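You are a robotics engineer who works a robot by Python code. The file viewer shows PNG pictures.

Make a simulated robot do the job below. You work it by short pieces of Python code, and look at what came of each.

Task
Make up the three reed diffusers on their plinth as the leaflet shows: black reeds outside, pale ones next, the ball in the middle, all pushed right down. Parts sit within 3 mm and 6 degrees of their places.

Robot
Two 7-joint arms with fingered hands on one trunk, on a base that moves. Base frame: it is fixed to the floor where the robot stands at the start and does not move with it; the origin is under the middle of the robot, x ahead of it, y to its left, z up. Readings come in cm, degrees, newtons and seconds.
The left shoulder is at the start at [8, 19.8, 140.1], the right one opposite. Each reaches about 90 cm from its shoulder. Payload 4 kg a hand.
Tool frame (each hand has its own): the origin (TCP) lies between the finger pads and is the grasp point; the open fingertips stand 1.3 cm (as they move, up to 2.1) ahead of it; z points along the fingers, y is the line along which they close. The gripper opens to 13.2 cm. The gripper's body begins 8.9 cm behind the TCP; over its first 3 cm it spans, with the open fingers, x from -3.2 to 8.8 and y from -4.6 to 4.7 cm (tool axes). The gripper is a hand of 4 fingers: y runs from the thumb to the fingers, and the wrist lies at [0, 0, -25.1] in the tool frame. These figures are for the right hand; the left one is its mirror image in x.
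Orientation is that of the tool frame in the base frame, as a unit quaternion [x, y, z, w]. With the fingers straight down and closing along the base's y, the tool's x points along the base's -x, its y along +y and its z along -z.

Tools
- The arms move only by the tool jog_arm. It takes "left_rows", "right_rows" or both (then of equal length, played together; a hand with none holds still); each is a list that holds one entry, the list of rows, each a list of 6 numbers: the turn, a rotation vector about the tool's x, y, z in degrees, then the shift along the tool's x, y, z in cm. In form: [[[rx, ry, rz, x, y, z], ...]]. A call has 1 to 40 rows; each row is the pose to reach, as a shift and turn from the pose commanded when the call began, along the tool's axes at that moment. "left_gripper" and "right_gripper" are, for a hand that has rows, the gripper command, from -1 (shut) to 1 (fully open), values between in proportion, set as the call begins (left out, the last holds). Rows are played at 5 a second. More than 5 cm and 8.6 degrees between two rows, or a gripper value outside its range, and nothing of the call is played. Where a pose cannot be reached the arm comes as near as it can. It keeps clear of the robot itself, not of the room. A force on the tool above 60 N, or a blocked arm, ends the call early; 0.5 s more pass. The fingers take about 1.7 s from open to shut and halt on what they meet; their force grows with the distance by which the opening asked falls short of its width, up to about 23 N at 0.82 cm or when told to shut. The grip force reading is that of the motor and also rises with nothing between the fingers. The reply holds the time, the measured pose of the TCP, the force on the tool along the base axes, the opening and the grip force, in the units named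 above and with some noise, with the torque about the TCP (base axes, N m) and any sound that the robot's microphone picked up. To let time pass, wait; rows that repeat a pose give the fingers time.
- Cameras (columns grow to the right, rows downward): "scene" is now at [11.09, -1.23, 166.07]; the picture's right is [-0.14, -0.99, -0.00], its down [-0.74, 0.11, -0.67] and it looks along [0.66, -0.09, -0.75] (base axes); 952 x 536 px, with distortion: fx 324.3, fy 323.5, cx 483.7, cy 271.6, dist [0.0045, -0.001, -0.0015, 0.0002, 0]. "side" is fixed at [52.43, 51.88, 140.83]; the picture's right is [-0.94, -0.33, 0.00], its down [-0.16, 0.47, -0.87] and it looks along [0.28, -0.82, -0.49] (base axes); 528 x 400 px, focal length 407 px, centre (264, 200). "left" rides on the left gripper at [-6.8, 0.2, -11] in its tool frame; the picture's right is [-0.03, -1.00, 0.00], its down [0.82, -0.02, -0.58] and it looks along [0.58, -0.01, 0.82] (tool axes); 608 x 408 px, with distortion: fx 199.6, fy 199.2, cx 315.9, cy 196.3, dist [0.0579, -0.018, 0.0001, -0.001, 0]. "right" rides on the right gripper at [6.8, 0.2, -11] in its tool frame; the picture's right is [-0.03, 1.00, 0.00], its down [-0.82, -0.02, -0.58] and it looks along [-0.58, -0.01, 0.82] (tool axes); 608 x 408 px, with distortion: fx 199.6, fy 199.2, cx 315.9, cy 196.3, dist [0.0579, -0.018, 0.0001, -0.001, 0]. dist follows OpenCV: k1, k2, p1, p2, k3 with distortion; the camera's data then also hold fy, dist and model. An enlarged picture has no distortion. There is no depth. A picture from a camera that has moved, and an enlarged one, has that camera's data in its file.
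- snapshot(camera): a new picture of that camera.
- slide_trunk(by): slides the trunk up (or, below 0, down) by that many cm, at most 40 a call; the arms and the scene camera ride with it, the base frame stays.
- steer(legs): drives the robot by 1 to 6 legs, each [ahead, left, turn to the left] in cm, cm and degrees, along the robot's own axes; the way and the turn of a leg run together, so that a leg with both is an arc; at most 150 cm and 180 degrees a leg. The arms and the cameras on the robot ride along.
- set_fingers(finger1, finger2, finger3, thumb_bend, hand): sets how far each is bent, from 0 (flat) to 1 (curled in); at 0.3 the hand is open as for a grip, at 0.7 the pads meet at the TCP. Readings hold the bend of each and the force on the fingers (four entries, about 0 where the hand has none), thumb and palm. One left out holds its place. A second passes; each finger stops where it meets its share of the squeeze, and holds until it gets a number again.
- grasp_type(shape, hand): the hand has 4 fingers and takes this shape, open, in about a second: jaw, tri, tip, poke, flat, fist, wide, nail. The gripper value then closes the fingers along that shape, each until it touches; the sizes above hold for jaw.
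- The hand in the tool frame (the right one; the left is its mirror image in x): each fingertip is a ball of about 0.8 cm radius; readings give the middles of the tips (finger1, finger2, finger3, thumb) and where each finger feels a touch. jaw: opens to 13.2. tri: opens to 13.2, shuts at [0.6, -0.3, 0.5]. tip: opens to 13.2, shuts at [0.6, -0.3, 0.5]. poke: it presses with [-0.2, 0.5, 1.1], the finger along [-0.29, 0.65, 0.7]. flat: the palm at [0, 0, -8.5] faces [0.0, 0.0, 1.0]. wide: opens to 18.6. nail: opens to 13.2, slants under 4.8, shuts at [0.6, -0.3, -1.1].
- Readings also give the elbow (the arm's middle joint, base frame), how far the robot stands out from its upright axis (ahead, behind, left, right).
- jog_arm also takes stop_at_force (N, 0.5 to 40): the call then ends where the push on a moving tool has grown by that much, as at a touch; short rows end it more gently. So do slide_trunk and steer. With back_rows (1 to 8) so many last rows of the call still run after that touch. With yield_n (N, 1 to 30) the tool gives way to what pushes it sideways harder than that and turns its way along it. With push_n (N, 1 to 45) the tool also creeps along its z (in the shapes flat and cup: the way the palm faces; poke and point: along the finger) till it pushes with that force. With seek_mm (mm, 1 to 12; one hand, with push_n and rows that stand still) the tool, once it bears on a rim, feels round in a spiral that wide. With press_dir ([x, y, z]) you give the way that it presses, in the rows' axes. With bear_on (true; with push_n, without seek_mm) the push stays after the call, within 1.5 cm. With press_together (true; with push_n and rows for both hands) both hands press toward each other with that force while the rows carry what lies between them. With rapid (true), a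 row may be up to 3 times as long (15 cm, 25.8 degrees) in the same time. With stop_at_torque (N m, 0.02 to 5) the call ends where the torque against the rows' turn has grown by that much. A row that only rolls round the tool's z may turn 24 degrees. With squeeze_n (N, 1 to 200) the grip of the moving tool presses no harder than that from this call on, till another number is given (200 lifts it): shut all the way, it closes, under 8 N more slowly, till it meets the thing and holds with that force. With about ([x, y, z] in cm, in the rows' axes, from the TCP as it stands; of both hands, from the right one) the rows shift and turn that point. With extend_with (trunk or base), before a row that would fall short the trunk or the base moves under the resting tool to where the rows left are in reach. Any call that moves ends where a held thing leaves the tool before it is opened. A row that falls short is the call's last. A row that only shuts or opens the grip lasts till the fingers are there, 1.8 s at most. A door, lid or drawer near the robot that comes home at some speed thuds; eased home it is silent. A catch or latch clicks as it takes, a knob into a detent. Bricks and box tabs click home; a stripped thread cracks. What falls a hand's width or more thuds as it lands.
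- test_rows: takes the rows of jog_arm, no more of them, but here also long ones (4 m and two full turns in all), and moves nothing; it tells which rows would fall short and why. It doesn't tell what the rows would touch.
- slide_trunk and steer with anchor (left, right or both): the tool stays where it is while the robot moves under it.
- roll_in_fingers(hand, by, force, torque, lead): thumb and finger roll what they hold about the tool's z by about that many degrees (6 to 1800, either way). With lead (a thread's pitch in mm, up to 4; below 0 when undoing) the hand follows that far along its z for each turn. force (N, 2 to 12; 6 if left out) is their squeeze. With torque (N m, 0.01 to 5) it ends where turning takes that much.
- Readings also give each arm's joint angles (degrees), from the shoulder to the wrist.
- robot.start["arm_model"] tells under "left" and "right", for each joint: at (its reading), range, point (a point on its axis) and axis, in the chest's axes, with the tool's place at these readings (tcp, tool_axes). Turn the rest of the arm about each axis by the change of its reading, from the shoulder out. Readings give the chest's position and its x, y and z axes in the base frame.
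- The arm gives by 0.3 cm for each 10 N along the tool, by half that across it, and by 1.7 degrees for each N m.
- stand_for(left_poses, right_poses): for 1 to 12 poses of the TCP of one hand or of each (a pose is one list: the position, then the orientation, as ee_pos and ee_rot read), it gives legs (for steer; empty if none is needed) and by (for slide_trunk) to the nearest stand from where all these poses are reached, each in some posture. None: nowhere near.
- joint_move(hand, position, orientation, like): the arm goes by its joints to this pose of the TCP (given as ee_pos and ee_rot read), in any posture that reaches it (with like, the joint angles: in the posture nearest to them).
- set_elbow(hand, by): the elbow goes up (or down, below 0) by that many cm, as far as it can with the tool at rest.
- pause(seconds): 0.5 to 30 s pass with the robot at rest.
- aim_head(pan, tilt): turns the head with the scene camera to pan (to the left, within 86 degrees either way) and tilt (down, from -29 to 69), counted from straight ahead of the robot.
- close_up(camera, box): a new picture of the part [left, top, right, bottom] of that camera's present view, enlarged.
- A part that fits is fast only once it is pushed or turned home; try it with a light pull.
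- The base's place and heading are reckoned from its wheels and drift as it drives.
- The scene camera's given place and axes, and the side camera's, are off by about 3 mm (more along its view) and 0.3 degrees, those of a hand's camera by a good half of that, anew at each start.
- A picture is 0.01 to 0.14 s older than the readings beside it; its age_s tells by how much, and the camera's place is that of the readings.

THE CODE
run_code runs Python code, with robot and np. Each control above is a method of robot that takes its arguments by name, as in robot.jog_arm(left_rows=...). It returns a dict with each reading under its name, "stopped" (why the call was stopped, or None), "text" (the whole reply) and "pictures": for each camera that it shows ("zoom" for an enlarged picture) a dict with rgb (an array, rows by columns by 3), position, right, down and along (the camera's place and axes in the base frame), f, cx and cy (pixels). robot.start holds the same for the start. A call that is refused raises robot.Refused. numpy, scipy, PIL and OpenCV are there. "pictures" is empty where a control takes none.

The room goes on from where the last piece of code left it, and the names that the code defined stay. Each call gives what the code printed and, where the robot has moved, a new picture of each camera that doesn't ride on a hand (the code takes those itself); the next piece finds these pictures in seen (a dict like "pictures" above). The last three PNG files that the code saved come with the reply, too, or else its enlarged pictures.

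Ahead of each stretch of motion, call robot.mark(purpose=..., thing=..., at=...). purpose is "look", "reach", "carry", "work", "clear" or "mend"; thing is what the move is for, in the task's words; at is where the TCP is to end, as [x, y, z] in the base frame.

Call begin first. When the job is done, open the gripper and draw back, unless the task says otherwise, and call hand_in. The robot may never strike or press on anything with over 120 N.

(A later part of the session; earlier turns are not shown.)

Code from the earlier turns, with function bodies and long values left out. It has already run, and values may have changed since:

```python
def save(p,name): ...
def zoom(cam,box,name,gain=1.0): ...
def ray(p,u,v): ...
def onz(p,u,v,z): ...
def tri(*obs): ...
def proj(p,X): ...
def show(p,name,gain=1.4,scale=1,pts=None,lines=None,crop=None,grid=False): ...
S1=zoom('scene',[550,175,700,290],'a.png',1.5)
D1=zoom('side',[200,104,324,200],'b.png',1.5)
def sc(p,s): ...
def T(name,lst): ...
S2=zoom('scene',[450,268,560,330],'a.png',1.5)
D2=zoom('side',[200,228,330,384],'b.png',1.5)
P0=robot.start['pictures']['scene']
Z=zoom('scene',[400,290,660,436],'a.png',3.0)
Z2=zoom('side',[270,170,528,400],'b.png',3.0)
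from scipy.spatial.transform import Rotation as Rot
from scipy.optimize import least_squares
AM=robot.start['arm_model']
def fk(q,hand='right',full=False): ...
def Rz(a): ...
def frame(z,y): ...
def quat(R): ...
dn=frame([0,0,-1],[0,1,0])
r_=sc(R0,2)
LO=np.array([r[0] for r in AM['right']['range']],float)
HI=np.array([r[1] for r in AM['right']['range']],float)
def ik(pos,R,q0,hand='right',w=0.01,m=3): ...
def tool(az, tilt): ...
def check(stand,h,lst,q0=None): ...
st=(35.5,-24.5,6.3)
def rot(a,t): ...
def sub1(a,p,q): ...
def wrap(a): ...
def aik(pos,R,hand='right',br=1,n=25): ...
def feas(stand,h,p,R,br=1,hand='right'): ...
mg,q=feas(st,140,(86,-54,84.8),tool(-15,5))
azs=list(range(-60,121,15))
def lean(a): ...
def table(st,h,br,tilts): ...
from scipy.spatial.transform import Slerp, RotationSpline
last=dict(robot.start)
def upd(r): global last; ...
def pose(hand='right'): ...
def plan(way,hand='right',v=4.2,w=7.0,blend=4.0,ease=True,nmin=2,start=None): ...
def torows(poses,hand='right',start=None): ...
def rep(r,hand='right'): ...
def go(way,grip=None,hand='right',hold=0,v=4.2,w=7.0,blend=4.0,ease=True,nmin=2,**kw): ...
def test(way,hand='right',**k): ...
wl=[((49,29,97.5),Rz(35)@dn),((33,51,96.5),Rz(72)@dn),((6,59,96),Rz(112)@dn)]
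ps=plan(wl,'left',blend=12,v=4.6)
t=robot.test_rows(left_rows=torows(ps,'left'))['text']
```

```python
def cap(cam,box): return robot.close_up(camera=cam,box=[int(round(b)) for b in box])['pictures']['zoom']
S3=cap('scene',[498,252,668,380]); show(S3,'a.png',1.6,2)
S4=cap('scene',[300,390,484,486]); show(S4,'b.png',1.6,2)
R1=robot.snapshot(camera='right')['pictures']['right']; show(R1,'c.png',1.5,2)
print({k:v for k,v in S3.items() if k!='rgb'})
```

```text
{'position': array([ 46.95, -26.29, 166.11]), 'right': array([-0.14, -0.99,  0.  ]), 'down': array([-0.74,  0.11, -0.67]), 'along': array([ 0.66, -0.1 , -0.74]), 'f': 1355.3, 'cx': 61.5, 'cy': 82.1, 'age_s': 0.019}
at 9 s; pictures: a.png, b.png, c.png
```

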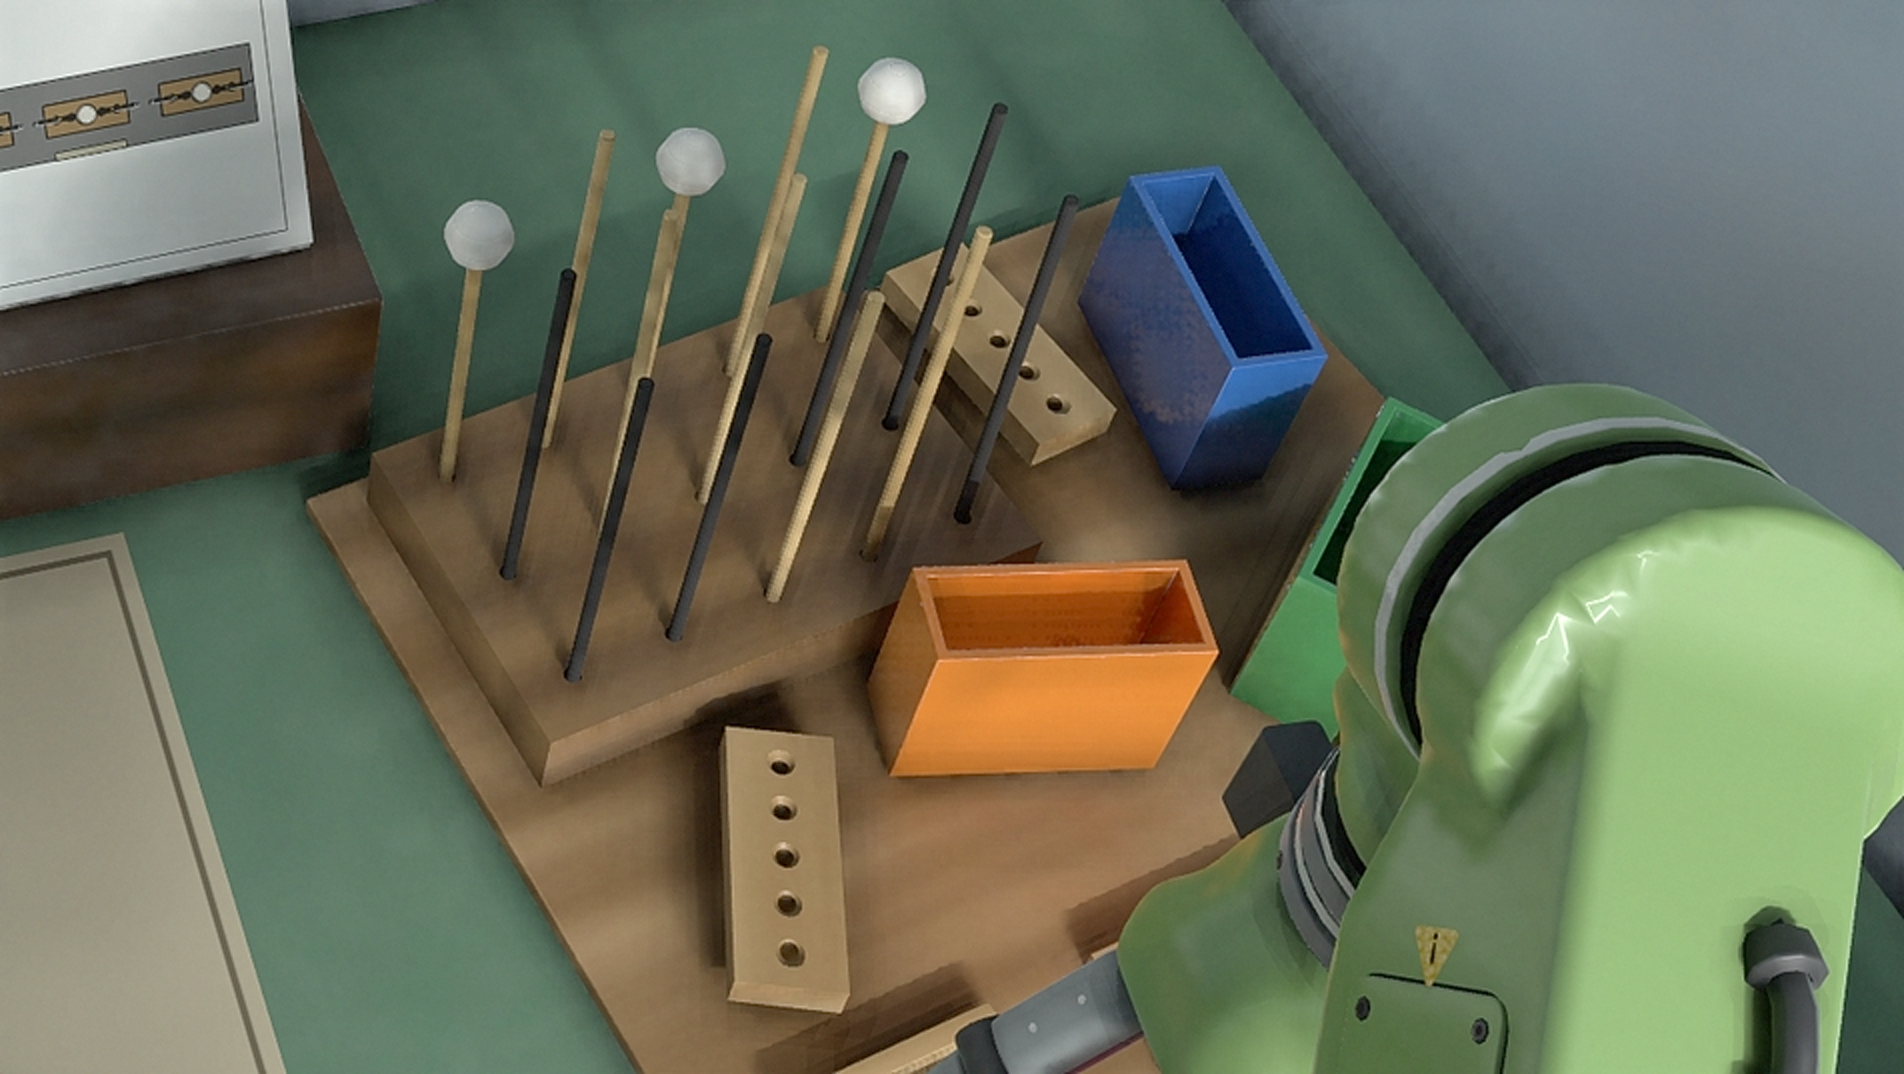

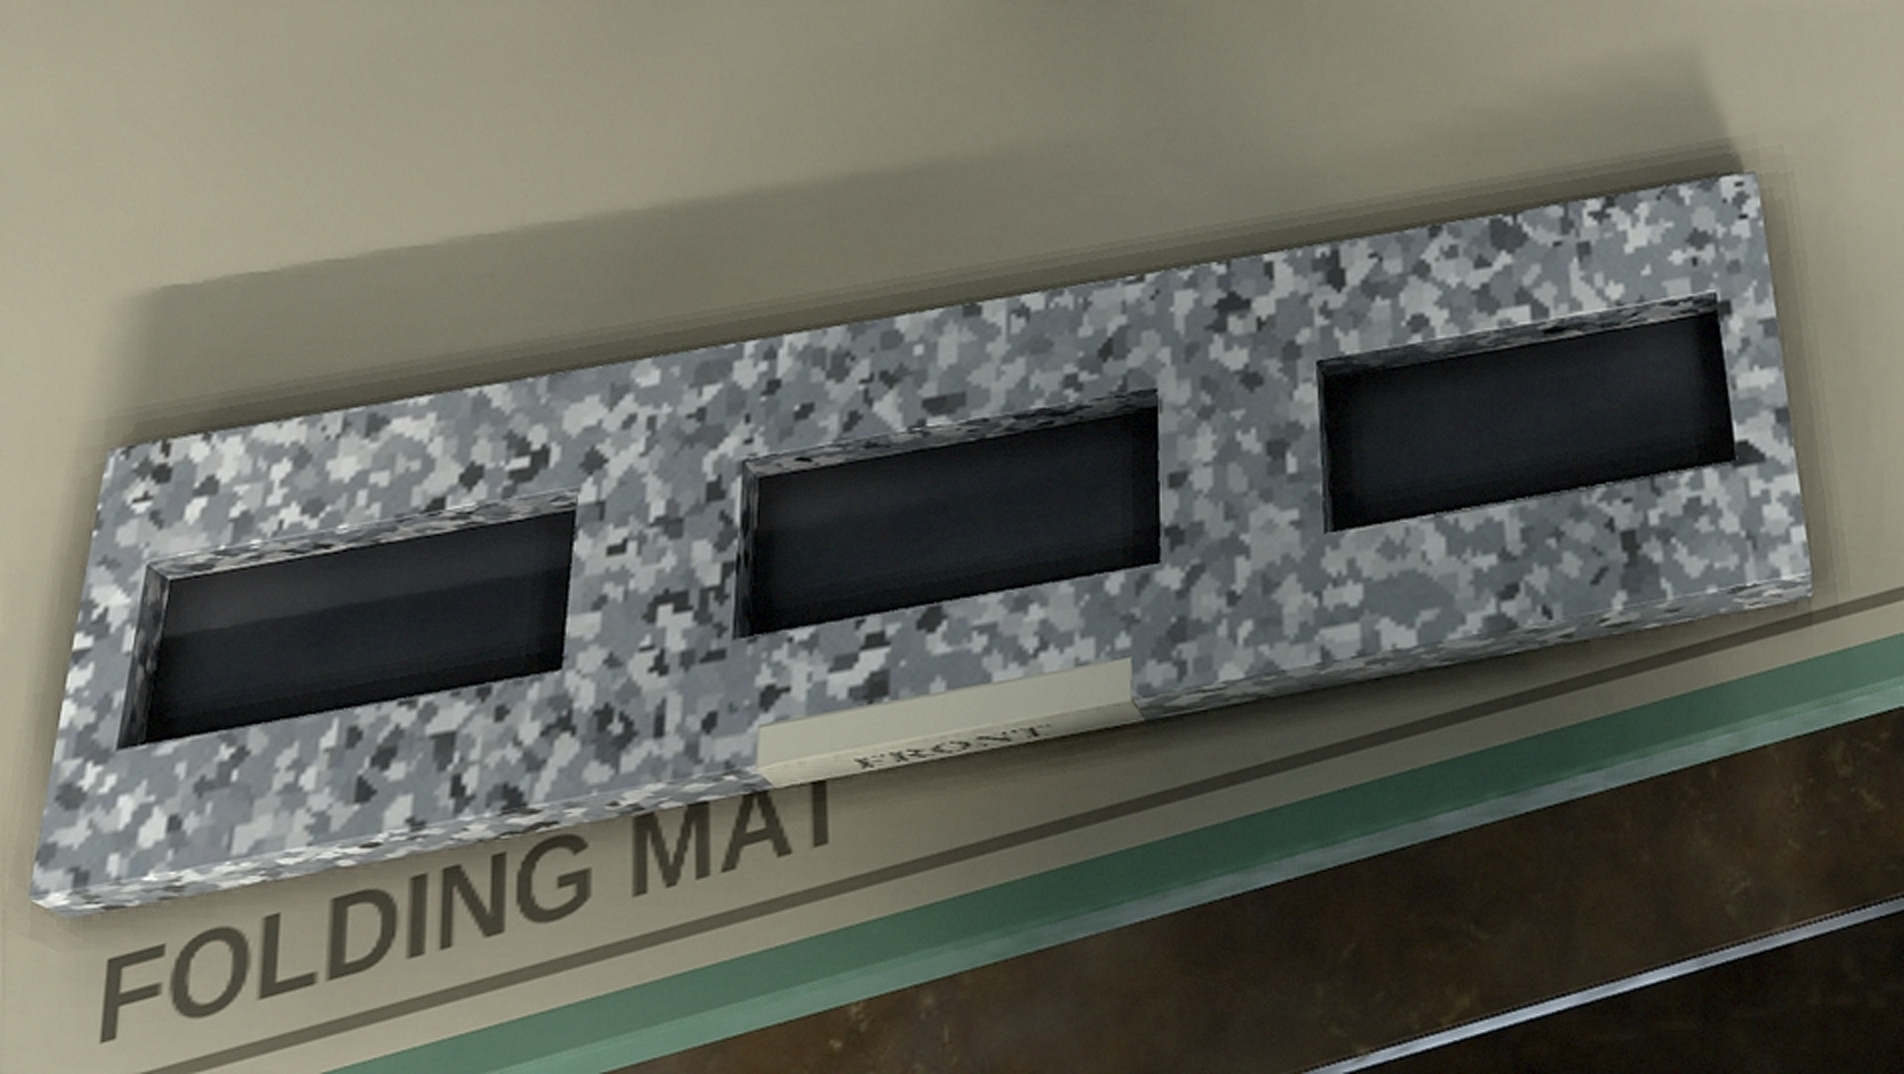

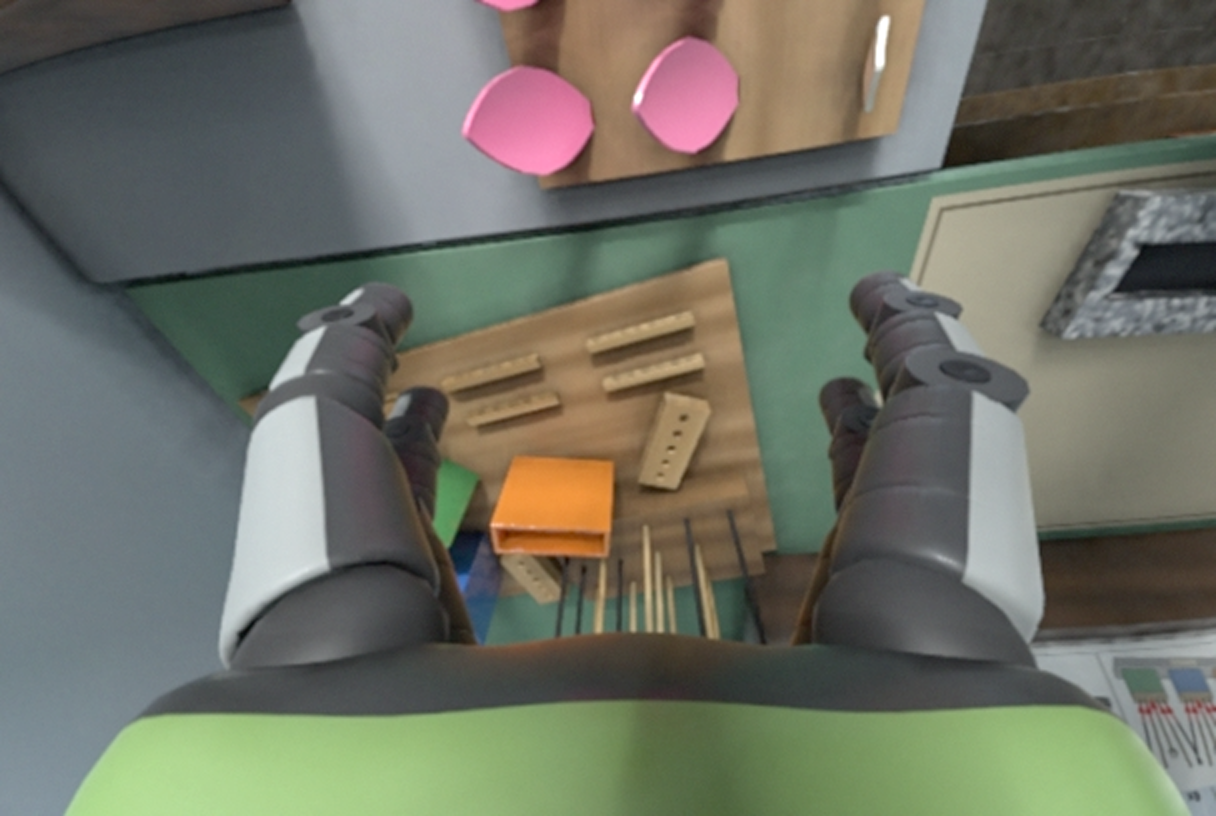

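```python
R2=cap('right',[225,120,400,290]); show(R2,'a.png',1.3,2)
R3=cap('right',[455,70,608,185]); show(R3,'b.png',1.3,2)
def tips(hand='right'):
    p,R=pose(hand); return p+np.array(last[hand+'_fingertips'])@R.T
D3=cap('side',[295,105,375,165]); show(D3,'c.png',1.5,2,pts=tips())
TP1=tips()
```

```text
at 9 s; pictures: a.png, b.png, c.png
```

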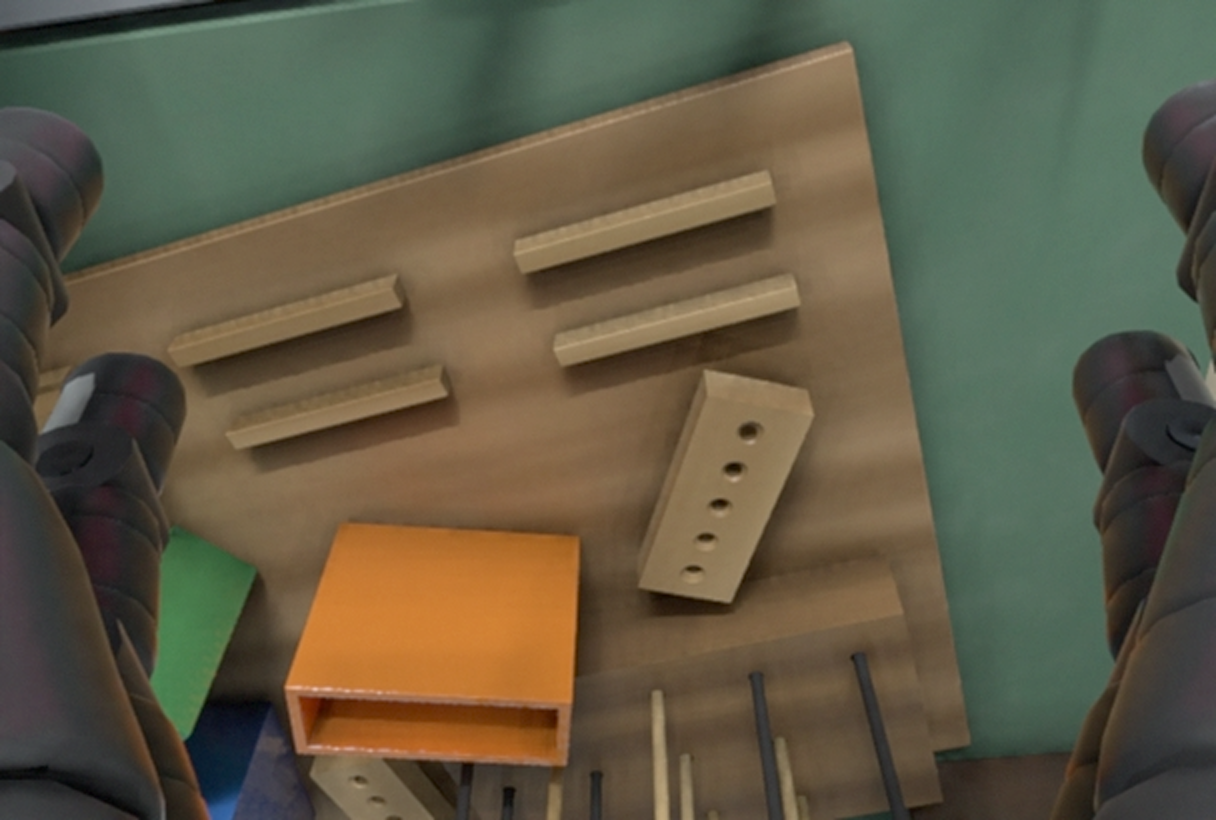

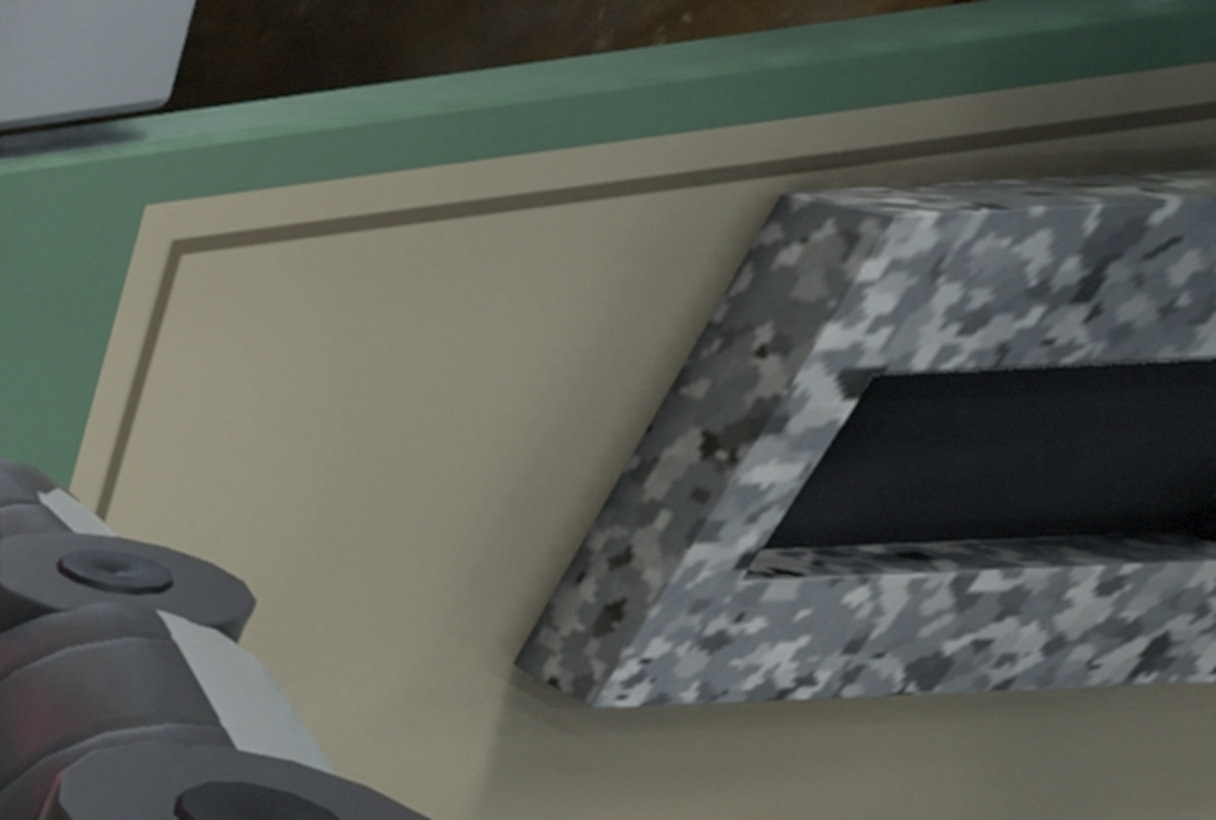

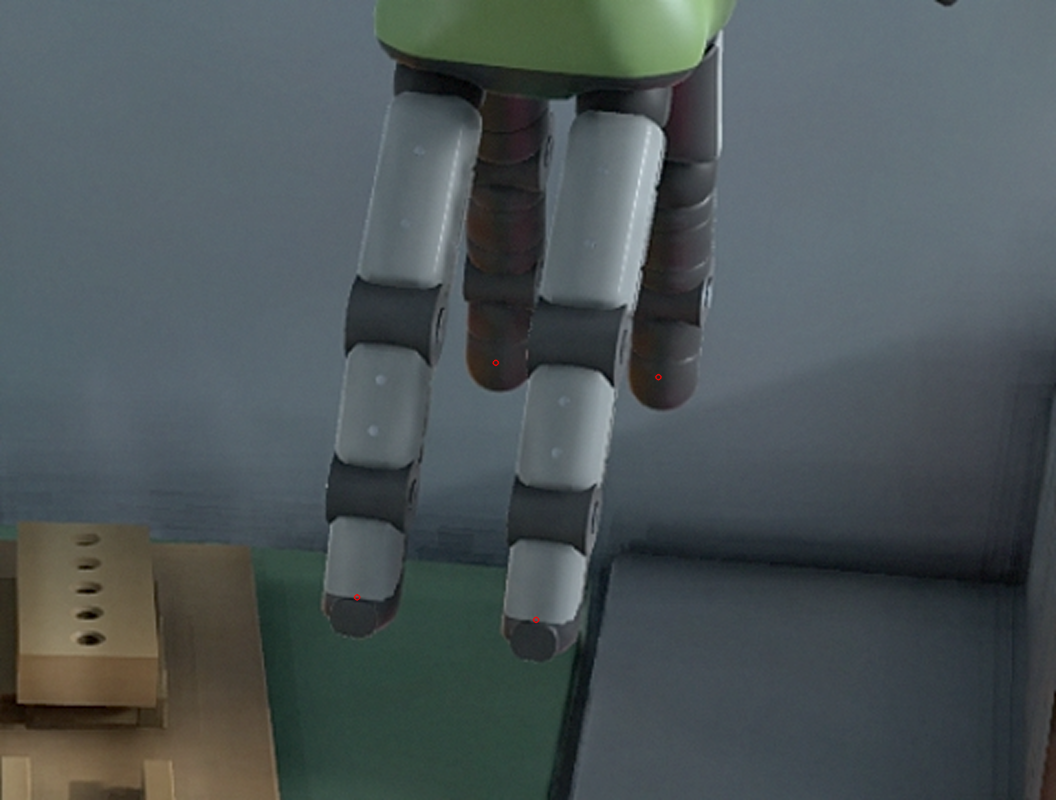

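```python
OBS=[] # (name, picture, kind, u, v, sigma px)
def add(p,kind,s,dct,sig=1.0):
    for n,(U,V) in dct.items(): OBS.append((n,p,kind,(U+.5)/s-.5,(V+.5)/s-.5,sig))
def seq(pre,l): return {f'{pre}{i}':x for i,x in enumerate(l) if x is not None}
add(S1,'scene0',2,{**seq('o',[(844,483),(1080,477),(1111,539),(871,542)]),**seq('g',[(1250,368),(1340,399),(1272,521),(1178,487)]),**seq('b',[(1008,212),(1088,207),(1192,338),(1110,345)]),
 **seq('A',[(724,661),(729,692),(734,723),(740,755),(746,787)]),**seq('B',[(1317,717),(1351,705),(1385,692),(1420,680),(1453,667)]),**seq('C',[(944,412),(915,389),(887,367),(860,345)]),
 **seq('t',[(473,182),(592,82),(648,132),(767,25),(818,86),(573,172),(654,134),(761,110),(845,95),(927,63),(649,240),(745,213),(837,186),(923,144),(995,124)]),
 **seq('Ac',[(674,636),(769,643),(799,815),(698,808)]),**seq('ob',[(815,686),(1044,681)]),'k0':(343,440),'k1':(526,639),'k2':(511,693),'tr':(277,496)})
add(D1,'side',3,{**seq('o',[(751,612),(903,491),(1025,513),(877,632)]),**seq('g',[(829,347),(938,332),(1096,430),(982,448)]),**seq('b',[None,(447,325),(747,353),(704,393)]),
 **seq('A',[(823,904),(881,921),(940,939),(1000,956),(1061,975)]),**seq('B',[(1290,613),(1289,589),(1288,565),(1288,542),(1287,519)]),**seq('C',[(556,611),(497,611),None,(372,611)]),
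 **seq('t',[(165,430),(216,211),(224,308),(255,101),(277,200),(386,273),(376,213),(415,153),(453,107),(457,57),(588,279),(605,218),(624,162),(607,104),(621,63)]),
 **seq('Ac',[(744,920),(827,867),(1140,959),(1062,1017)]),'ob1':(1019,774),'k0':(117,984),'k1':(665,995),'k2':(665,1108),'tr':(70,1135)})
add(S3,'scene',2,{**seq('o',[(914,567),(1186,560),(1218,652),(939,659)]),'g0':(1389,397),'g3':(1294,579),**seq('b',[(1130,177),(1220,167),(1327,356),(1234,367)]),
 **seq('A',[(781,762),(783,808),(786,855),(788,903),(791,952)]),**seq('C',[(1057,403),(1027,371),(999,340),(971,310)]),
 **seq('t',[(479,235),(607,135),(690,161),(820,51),(892,91),(568,273),(671,213),(799,178),(900,155),(1000,108),(646,382),(763,339),(876,295),(984,231),(1071,200)]),
 **seq('Ac',[(726,727),(833,737),(850,994),(734,984)]),**seq('ob',[(891,775),(1153,768)]),'k0':(371,454),'k1':(551,741),'k2':(543,786),'tr':(307,499)})
add(R2,'right',2,{**seq('o',[(567,766),(297,753),(285,686),(573,702)]),**seq('A',[(693,573),(706,541),(720,505),(735,471),(751,433)]),'Ac0':(731,603),'Ac1':(640,587),'Ac3':(814,413),'ob0':(579,536),'ob1':(341,523),'k1':(903,614)})
add(S2,'scene0',2,{'p0':(1444,243),'p1':(1573,617),'G1':(1420,358),'G3':(967,580),'G0':(925,421),'M1':(735,447),'M2':(768,607),'Gf':(1405,399),'Mf':(729,487)},1.5)
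add(D2,'side',3,{'p0':(875,50),'p1':(1150,102),'G1':(944,86),'G3':(981,287),'G0':(862,265),'M1':(819,346),'M2':(945,370),'M3':(848,601),'M0':(715,571),'O1':(660,673),'O2':(803,705),'O3':(673,1013),'O0':(520,971),'p3':(382,986),'p2':(772,1086),'Gf':(945,118),'Mf':(820,377)},1.5)
add(S4,'scene',2,{'p0':(1756,173),'p1':(1811,573),'G1':(1716,293),'G2':(1737,459),'G3':(1325,532),'G0':(1316,362),'M1':(1158,388),'M2':(1160,562),'M3':(732,639),'M0':(742,461),'O1':(578,490),'O2':(561,668),'O3':(117,749),'O0':(146,566),'p3':(107,450),'p2':(31,893)},1.5)
add(R3,'right',2,{'p0':(594,707),'p1':(896,212),'G1':(746,577),'G2':(875,377)},2)
KNOWN={f'tp{i}':TP1[i] for i in range(4)}
add(D3,'side',2,{'tp0':(541,620),'tp1':(363,597),'tp2':(499,359),'tp3':(663,376)},2)
CAL={'side':np.zeros(6),'scene':np.zeros(6),'right':np.zeros(6),'drift':np.zeros(3)}
def fix(p,kind,C=None):
    C=C or CAL
    e=C['scene' if kind=='scene0' else kind]
    Rc=np.stack([p['right'],p['down'],p['along']],1).astype(float);U,_,Vt=np.linalg.svd(Rc);Rc=U@Vt
    o=np.array(p['position'],float)+Rc@e[:3];Rc=Rc@Rot.from_rotvec(np.radians(e[3:])).as_matrix()
    if kind=='scene0':
        dd=C['drift'];o=o+[dd[0],dd[1],0];Rc=Rz(dd[2])@Rc
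    return {**p,'position':o,'right':Rc[:,0],'down':Rc[:,1],'along':Rc[:,2]}
def BA():
    global CAL,PT
    names=sorted({o[0] for o in OBS if o[0] not in KNOWN and sum(q[0]==o[0] for q in OBS)>1})
    X0=np.array([tri(*[(fix(o[1],o[2]),o[3],o[4]) for o in OBS if o[0]==n])[0] for n in names])
    grp={}
    for o in OBS:
        if o[0] in names or o[0] in KNOWN: grp.setdefault(id(o[1]),[]).append(o)
    ix={n:i for i,n in enumerate(names)}
    def un(x): return {'side':x[:6],'scene':x[6:12],'right':x[12:18],'drift':x[18:21]},x[21:].reshape(-1,3)
    pr=np.array([.5,.5,.6,.3,.3,.3,.25,.25,.4,.25,.25,.25,.13,.13,.2,.15,.15,.15,1,1,.5])
    def f(x):
        C,X=un(x);res=[x[:21]/pr]
        for g in grp.values():
            p=fix(g[0][1],g[0][2],C);Y=np.array([KNOWN[o[0]] if o[0] in KNOWN else X[ix[o[0]]] for o in g])
            res.append(((proj(p,Y)-np.array([o[3:5] for o in g]))/np.array([o[5] for o in g])[:,None]).ravel())
        return np.concatenate(res)
    x0=np.concatenate([CAL['side'],CAL['scene'],CAL['right'],CAL['drift'],X0.ravel()])
    s=least_squares(f,x0,loss='soft_l1');CAL,X=un(s.x);PT={n:X[i] for n,i in ix.items()}
    print('rms',np.sqrt(np.mean(s.fun[21:]**2)),'max',np.abs(s.fun[21:]).max(),CAL)
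    cov=np.linalg.inv(s.jac.T@s.jac);print('sd',np.sqrt(np.diag(cov))[:24])
BA()
for n in PT: print(n,PT[n],end='; ')
```

```text
rms 0.2885460081813103 max 1.5237909314141689 {'side': array([ 0.02,  0.07,  0.04,  0.04, -0.06,  0.04]), 'scene': array([ 0.06, -0.09, -0.03,  0.03,  0.01,  0.03]), 'right': array([ 0.03,  0.04,  0.14, -0.  ,  0.  ,  0.03]), 'drift': array([-0.07, -0.07,  0.09])}
sd [0.25 0.24 0.4  0.12 0.12 0.16 0.18 0.14 0.25 0.1  0.11 0.12 0.13 0.09
 0.1  0.13 0.13 0.12 0.16 0.13 0.05 0.12 0.16 0.14]
A0 [ 89.5  -55.08  84.85]; A1 [ 87.83 -54.63  84.86]; A2 [ 86.16 -54.18  84.84]; A3 [ 84.49 -53.72  84.89]; A4 [ 82.82 -53.28  84.9 ]; Ac0 [ 91.06 -53.62  84.89]; Ac1 [ 90.11 -57.08  84.92]; Ac2 [ 81.22 -54.72  84.86]; Ac3 [ 82.13 -51.22  84.8 ]; B0 [ 83.03 -75.99  85.17]; B1 [ 83.47 -77.61  85.17]; B2 [ 83.92 -79.24  85.2 ]; B3 [ 84.36 -80.92  85.19]; B4 [ 84.81 -82.52  85.23]; C0 [102.52 -69.85  84.99]; C1 [104.07 -69.25  85.03]; C2 [105.74 -68.78  84.95]; C3 [107.37 -68.26  84.93]; G0 [ 74.05 -16.68  83.99]; G1 [ 74.23 -26.1   84.02]; G2 [ 70.58 -26.14  83.98]; G3 [ 70.38 -16.78  83.96]; Gf [ 74.21 -25.99  82.81]; M0 [73.77 -3.66 83.94]; M1 [ 74.05 -13.07  83.87]; M2 [ 70.32 -13.1   83.9 ]; M3 [70.09 -3.74 83.94]; Mf [ 73.99 -12.99  82.75]; O0 [73.47  9.36 83.93]; O1 [73.74  0.01 83.85]; O2 [70.04 -0.07 83.94]; O3 [69.82  9.28 83.9 ]; b0 [108.49 -73.54  90.48]; b1 [108.79 -77.37  90.1 ]; b2 [ 99.47 -77.21  90.37]; b3 [ 99.46 -73.71  90.41]; g0 [ 97.49 -78.67  90.26]; g1 [ 95.12 -81.3   90.17]; g2 [ 88.47 -74.83  90.35]; g3 [ 90.76 -72.03  90.49]; k0 [103.29 -43.8   85.84]; k1 [ 90.81 -47.36  85.85]; k2 [ 90.85 -47.41  82.83]; o0 [ 93.02 -59.72  90.34]; o1 [ 92.03 -68.85  90.32]; o2 [ 88.52 -68.46  90.26]; o3 [ 89.5  -59.31  90.39]; ob0 [ 89.52 -59.39  82.84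]; ob1 [ 88.55 -68.48  82.77]; p0 [ 76.94 -27.3   83.96]; p1 [ 67.99 -27.49  83.92]; p2 [67.21 10.43 84.06]; p3 [76.13 10.74 83.94]; t0 [102.25 -46.23  98.94]; t1 [102.52 -50.08 102.83]; t10 [ 92.79 -48.63 102.82]; t11 [ 93.87 -52.53 102.83]; t12 [ 94.93 -56.38 102.86]; t13 [ 96.96 -60.53 102.83]; t14 [ 97.79 -63.65 102.85]; t2 [104.37 -53.94  99.  ]; t3 [105.17 -57.95 102.84]; t4 [106.5  -61.71  98.99]; t5 [ 97.13 -47.4  102.84]; t6 [ 99.02 -51.17 102.82]; t7 [ 99.91 -55.58 102.8 ]; t8 [100.37 -59.01 102.83]; t9 [101.89 -62.87 102.83]; tr [103.72 -41.65  82.78];
at 9 s; pictures: none, as the robot has not moved
```

```python
st=(35.8,-25.06,0.1)
def rect(pre):
    c=np.array([PT[pre+str(i)] for i in range(4)]);return c
def az(v): return np.degrees(np.arctan2(v[1],v[0]))
o_=rect('o');cO=o_.mean(0);aO=az(o_[0]-o_[1]+o_[3]-o_[2])
g_=rect('g');cG=g_.mean(0);aG=az(g_[0]-g_[3]+g_[1]-g_[2])
b_=rect('b');cB=b_.mean(0);aB=az(b_[0]-b_[3]+b_[1]-b_[2])
pk={k:rect(k).mean(0) for k in 'OMG'};aP=az(pk['O']-pk['G'])
print(cO,aO,cG,aG,cB,aB,pk,aP)
for h in (140,135,132,129,126):
    print(h,'blue',[round(min(feas(st,h,(cB[0],cB[1],z),tool(aB,t))[0] for z in (88.6,95))) for t in (20,25,30)],'pB',[round(min(feas(st,h,(72,-8.4,z),tool(aP,t))[0] for z in (88.6,97))) for t in (20,25,30)],
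     'lidC',[round(min(feas(st,h,(105.7,-68.8,z),tool(18,t))[0] for z in (84.8,95))) for t in (5,10,15)],'green',[round(min(feas(st,h,(cG[0],cG[1],z),tool(aG,t))[0] for z in (88.6,95))) for t in (5,10,15)],
     'pG',[round(min(feas(st,h,(72,-21.4,z),tool(aP,t))[0] for z in (88.6,95))) for t in (5,10,15)],'pO',[round(min(feas(st,h,(72,4.6,z),tool(aP,t))[0] for z in (88.6,95))) for t in (5,10,15)])
RO=tool(aO,15)
way=[((78,-61,99),tool(50,8)),((87.5,-64.3,95.5),RO)]
test(way+[((cO[0],cO[1],93),RO),((cO[0],cO[1],88.6),RO)])
```

```text
[ 90.77 -64.09  90.33] 83.83054708763565 [ 92.96 -76.71  90.32] -44.37996649270118 [104.05 -75.46  90.34] 0.060624851879286526 {'O': array([71.77,  4.64, 83.9 ]), 'M': array([72.06, -8.39, 83.91]), 'G': array([ 72.31, -21.43,  83.99])} 91.20094444385921
140 blue [-99, -99, -11] pB [6, -1, -7] lidC [-99, -99, -99] green [16, 17, 17] pG [29, 23, 16] pO [15, 11, 7]
135 blue [-4, -7, -11] pB [13, 6, -2] lidC [-99, -99, -99] green [23, 23, 22] pG [24, 26, 24] pO [22, 18, 13]
132 blue [0, -3, -7] pB [18, 10, 2] lidC [-99, -99, -99] green [27, 27, 26] pG [17, 20, 24] pO [26, 22, 17]
129 blue [3, 0, -5] pB [23, 15, 7] lidC [-99, -99, -1] green [32, 31, 30] pG [10, 15, 18] pO [29, 27, 21]
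126 blue [6, 3, -2] pB [21, 20, 12] lidC [-99, -99, 4] green [30, 33, 34] pG [-1, 8, 10] pO [30, 28, 26]
17 every row is in reach
right fingertips at the last pose, as now bent (base frame): [[83.3, -65.1, 87.5], [83.7, -61.6, 88.5], [98.4, -63.2, 88.5], [98.1, -66.7, 87.5]]
at 9 s; pictures: scene, side
```

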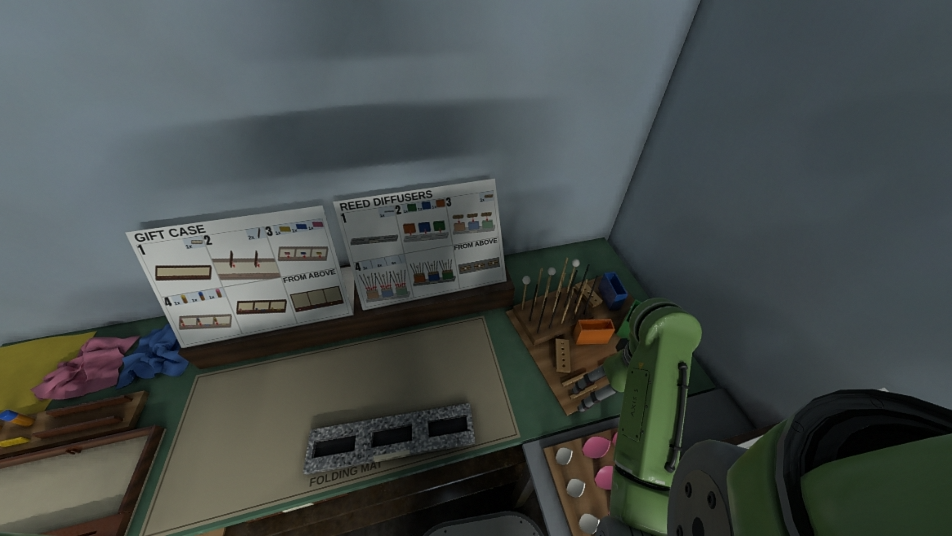

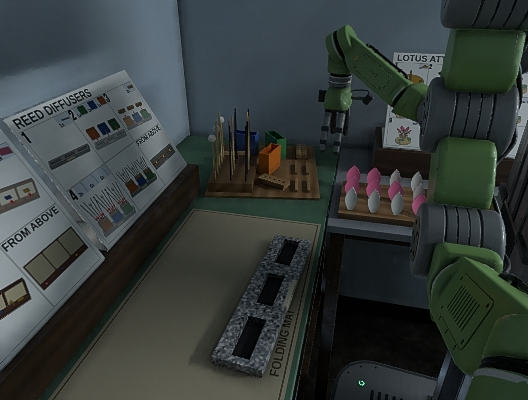

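```python
def gv(gap): return gap/13.2*2-1
robot.mark(purpose='reach',thing='orange bottle',at=[90.8,-64.1,88.6])
go(way,grip=gv(5.2))
print(last['right_fingertips'],last['right_bend'])
def around(cam,X,hw,hh=None):
    p=robot.snapshot(camera=cam)['pictures'][cam];u,v=proj(p,X)[0];H,W=p['rgb'].shape[:2];hh=hh or hw*H/W
    u=np.clip(u,hw,W-hw);v=np.clip(v,hh,H-hh)
    return fix(cap(cam,[u-hw,v-hh,u+hw,v+hh]),cam)
a=around('side',pose()[0]+[0,0,3],66);show(a,'a.png',1.5,2,pts=tips())
b=around('right',pose()[0]+[1,0,-3],190);show(b,'b.png',1.5,2,pts=[PT[f'o{i}'] for i in range(4)])
```

```text
t 12.9 stopped None pos [ 87.86 -64.35  95.3 ] z [ 0.03  0.26 -0.96] y [-0.99  0.11  0.  ] F [-0.7, -0.5, -0.6] T [-0.02, 0.02, 0.0] gap 5.07 grip 0.0 q [31.0, 9.7, 48.6, 41.1, 144.9, 133.6, -71.2] ff [0.0, 0.0, 0.0, 0.1, 0.0, 0.0] chest 140.5
   ["right joints allow a turn about the tool's z of: [250.0, -110.0]"]
[[1.82, 3.35, 0.58], [-1.74, 3.4, 0.56], [-1.82, -3.4, 0.62], [1.8, -3.47, 0.57]] [0.54, 0.54, 0.54, 0.55]
at 13 s; pictures: scene, side, a.png, b.png
```

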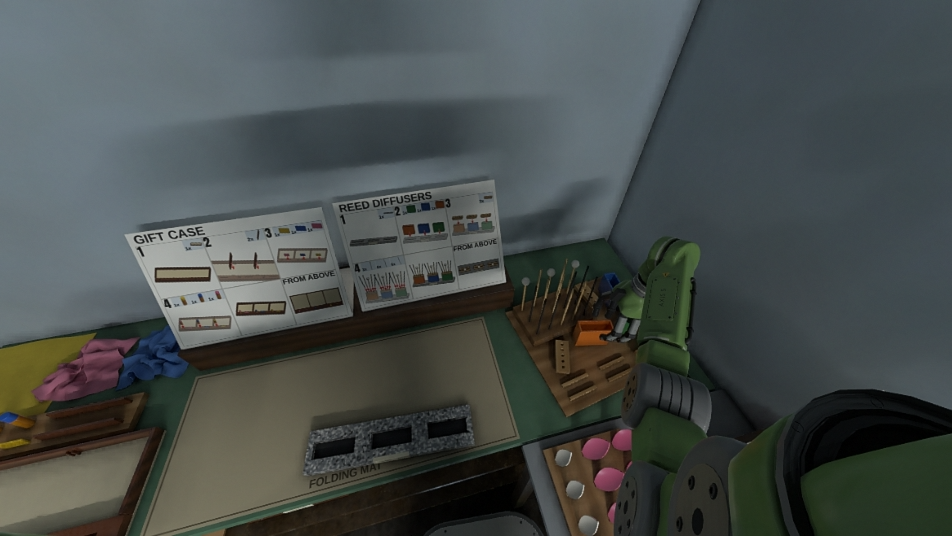

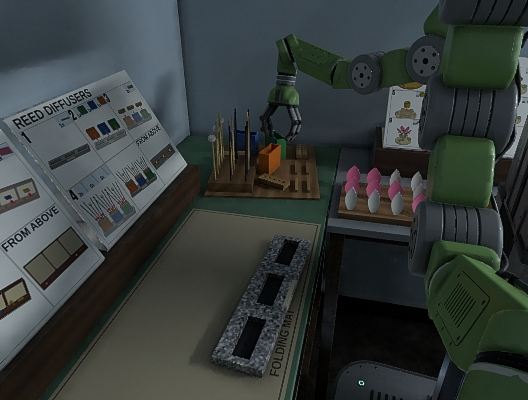

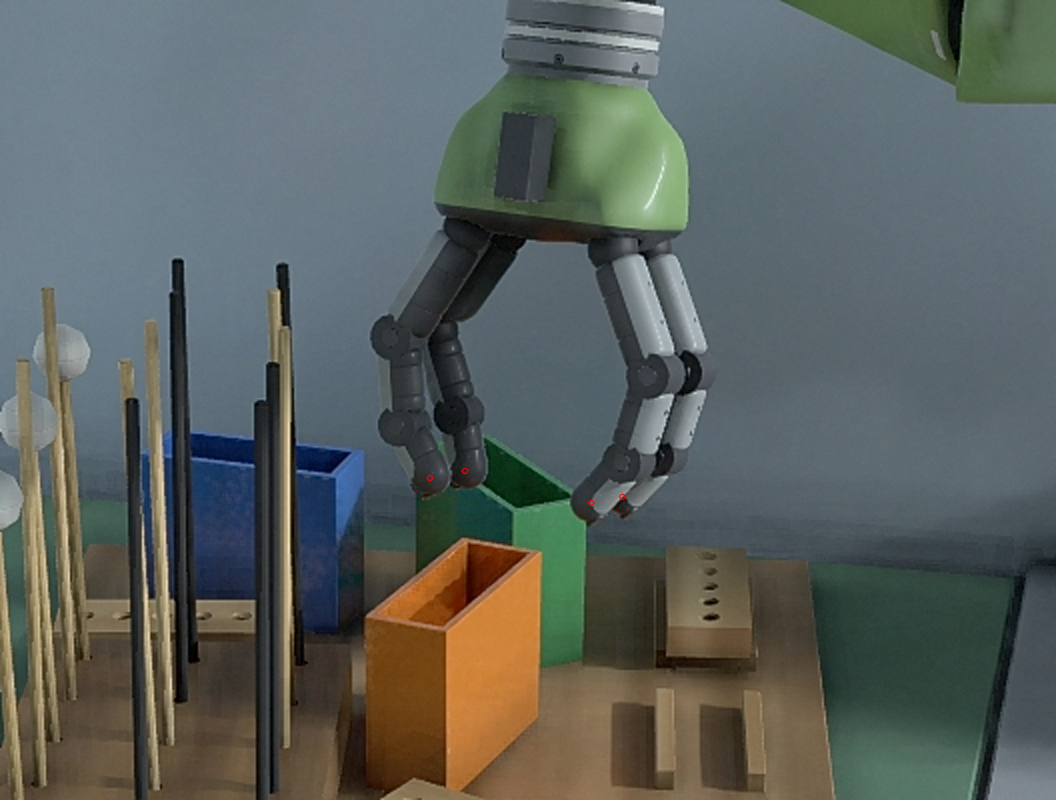

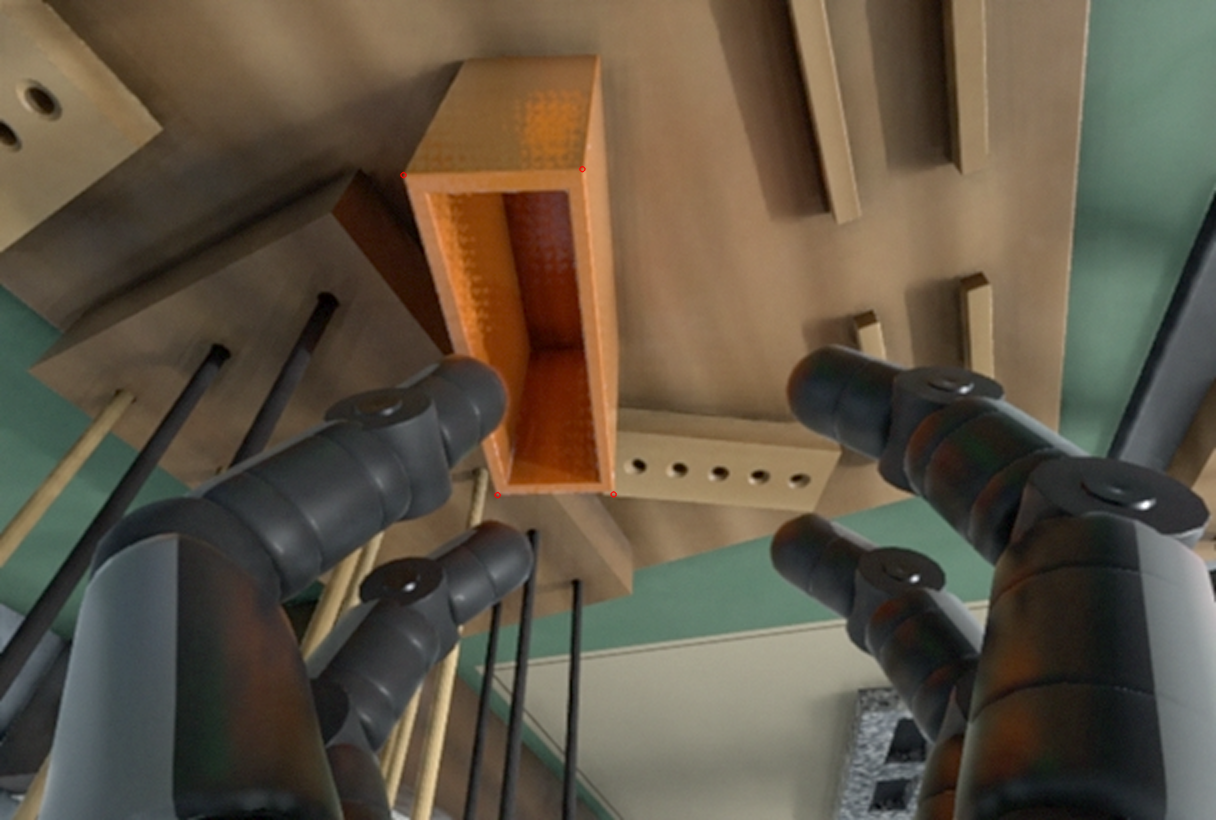

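```python
def uv(a): return np.array([np.cos(np.radians(a)),np.sin(np.radians(a)),0])
Zup=np.array([0,0,1.])
gO=cO-1.5*uv(aO);gO[2]=88.6
go([(gO+Zup*5,RO),(gO,RO)],v=2.2,blend=1.5)
r=upd(robot.jog_arm(right_rows=[[[0]*6]],right_gripper=-1,squeeze_n=16));rep(r);print(r['right_fingertips'])
b=around('right',pose()[0]+[0,0,0],190);show(b,'b.png',1.5,2,pts=[PT[f'o{i}'] for i in range(4)])
a=around('side',pose()[0]+[0,0,3],66);show(a,'a.png',1.5,2,pts=[PT[f'o{i}'] for i in range(4)])
```

```text
t 14.7 stopped None pos [ 90.34 -65.7   88.59] z [ 0.03  0.26 -0.96] y [-0.99  0.11  0.  ] F [-0.2, -0.3, 0.1] T [-0.02, -0.03, 0.04] gap 5.08 grip 0.0 q [30.8, 23.7, 29.1, 34.7, 155.7, 115.0, -62.7] ff [0.1, 0.0, 0.0, 0.0, 0.0, 0.0] chest 140.5
   ["right joints allow a turn about the tool's z of: [230.0, -110.0]"]
t 17.0 stopped None pos [ 90.33 -65.64  88.61] z [ 0.03  0.26 -0.96] y [-0.99  0.11  0.  ] F [-0.3, 0.0, 0.3] T [-0.06, -0.01, -0.02] gap 3.04 grip 16.2 q [30.8, 23.4, 29.4, 34.9, 155.5, 115.3, -62.8] ff [14.6, 13.9, 13.5, 0.1, 14.9, 0.0] chest 140.45
   ["right joints allow a turn about the tool's z of: [230.0, -110.0]"]
[[1.77, 2.41, 0.51], [-1.79, 2.29, 0.43], [-1.8, -2.32, 0.51], [1.77, -2.22, 0.48]]
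at 17 s; pictures: scene, side, b.png, a.png
```

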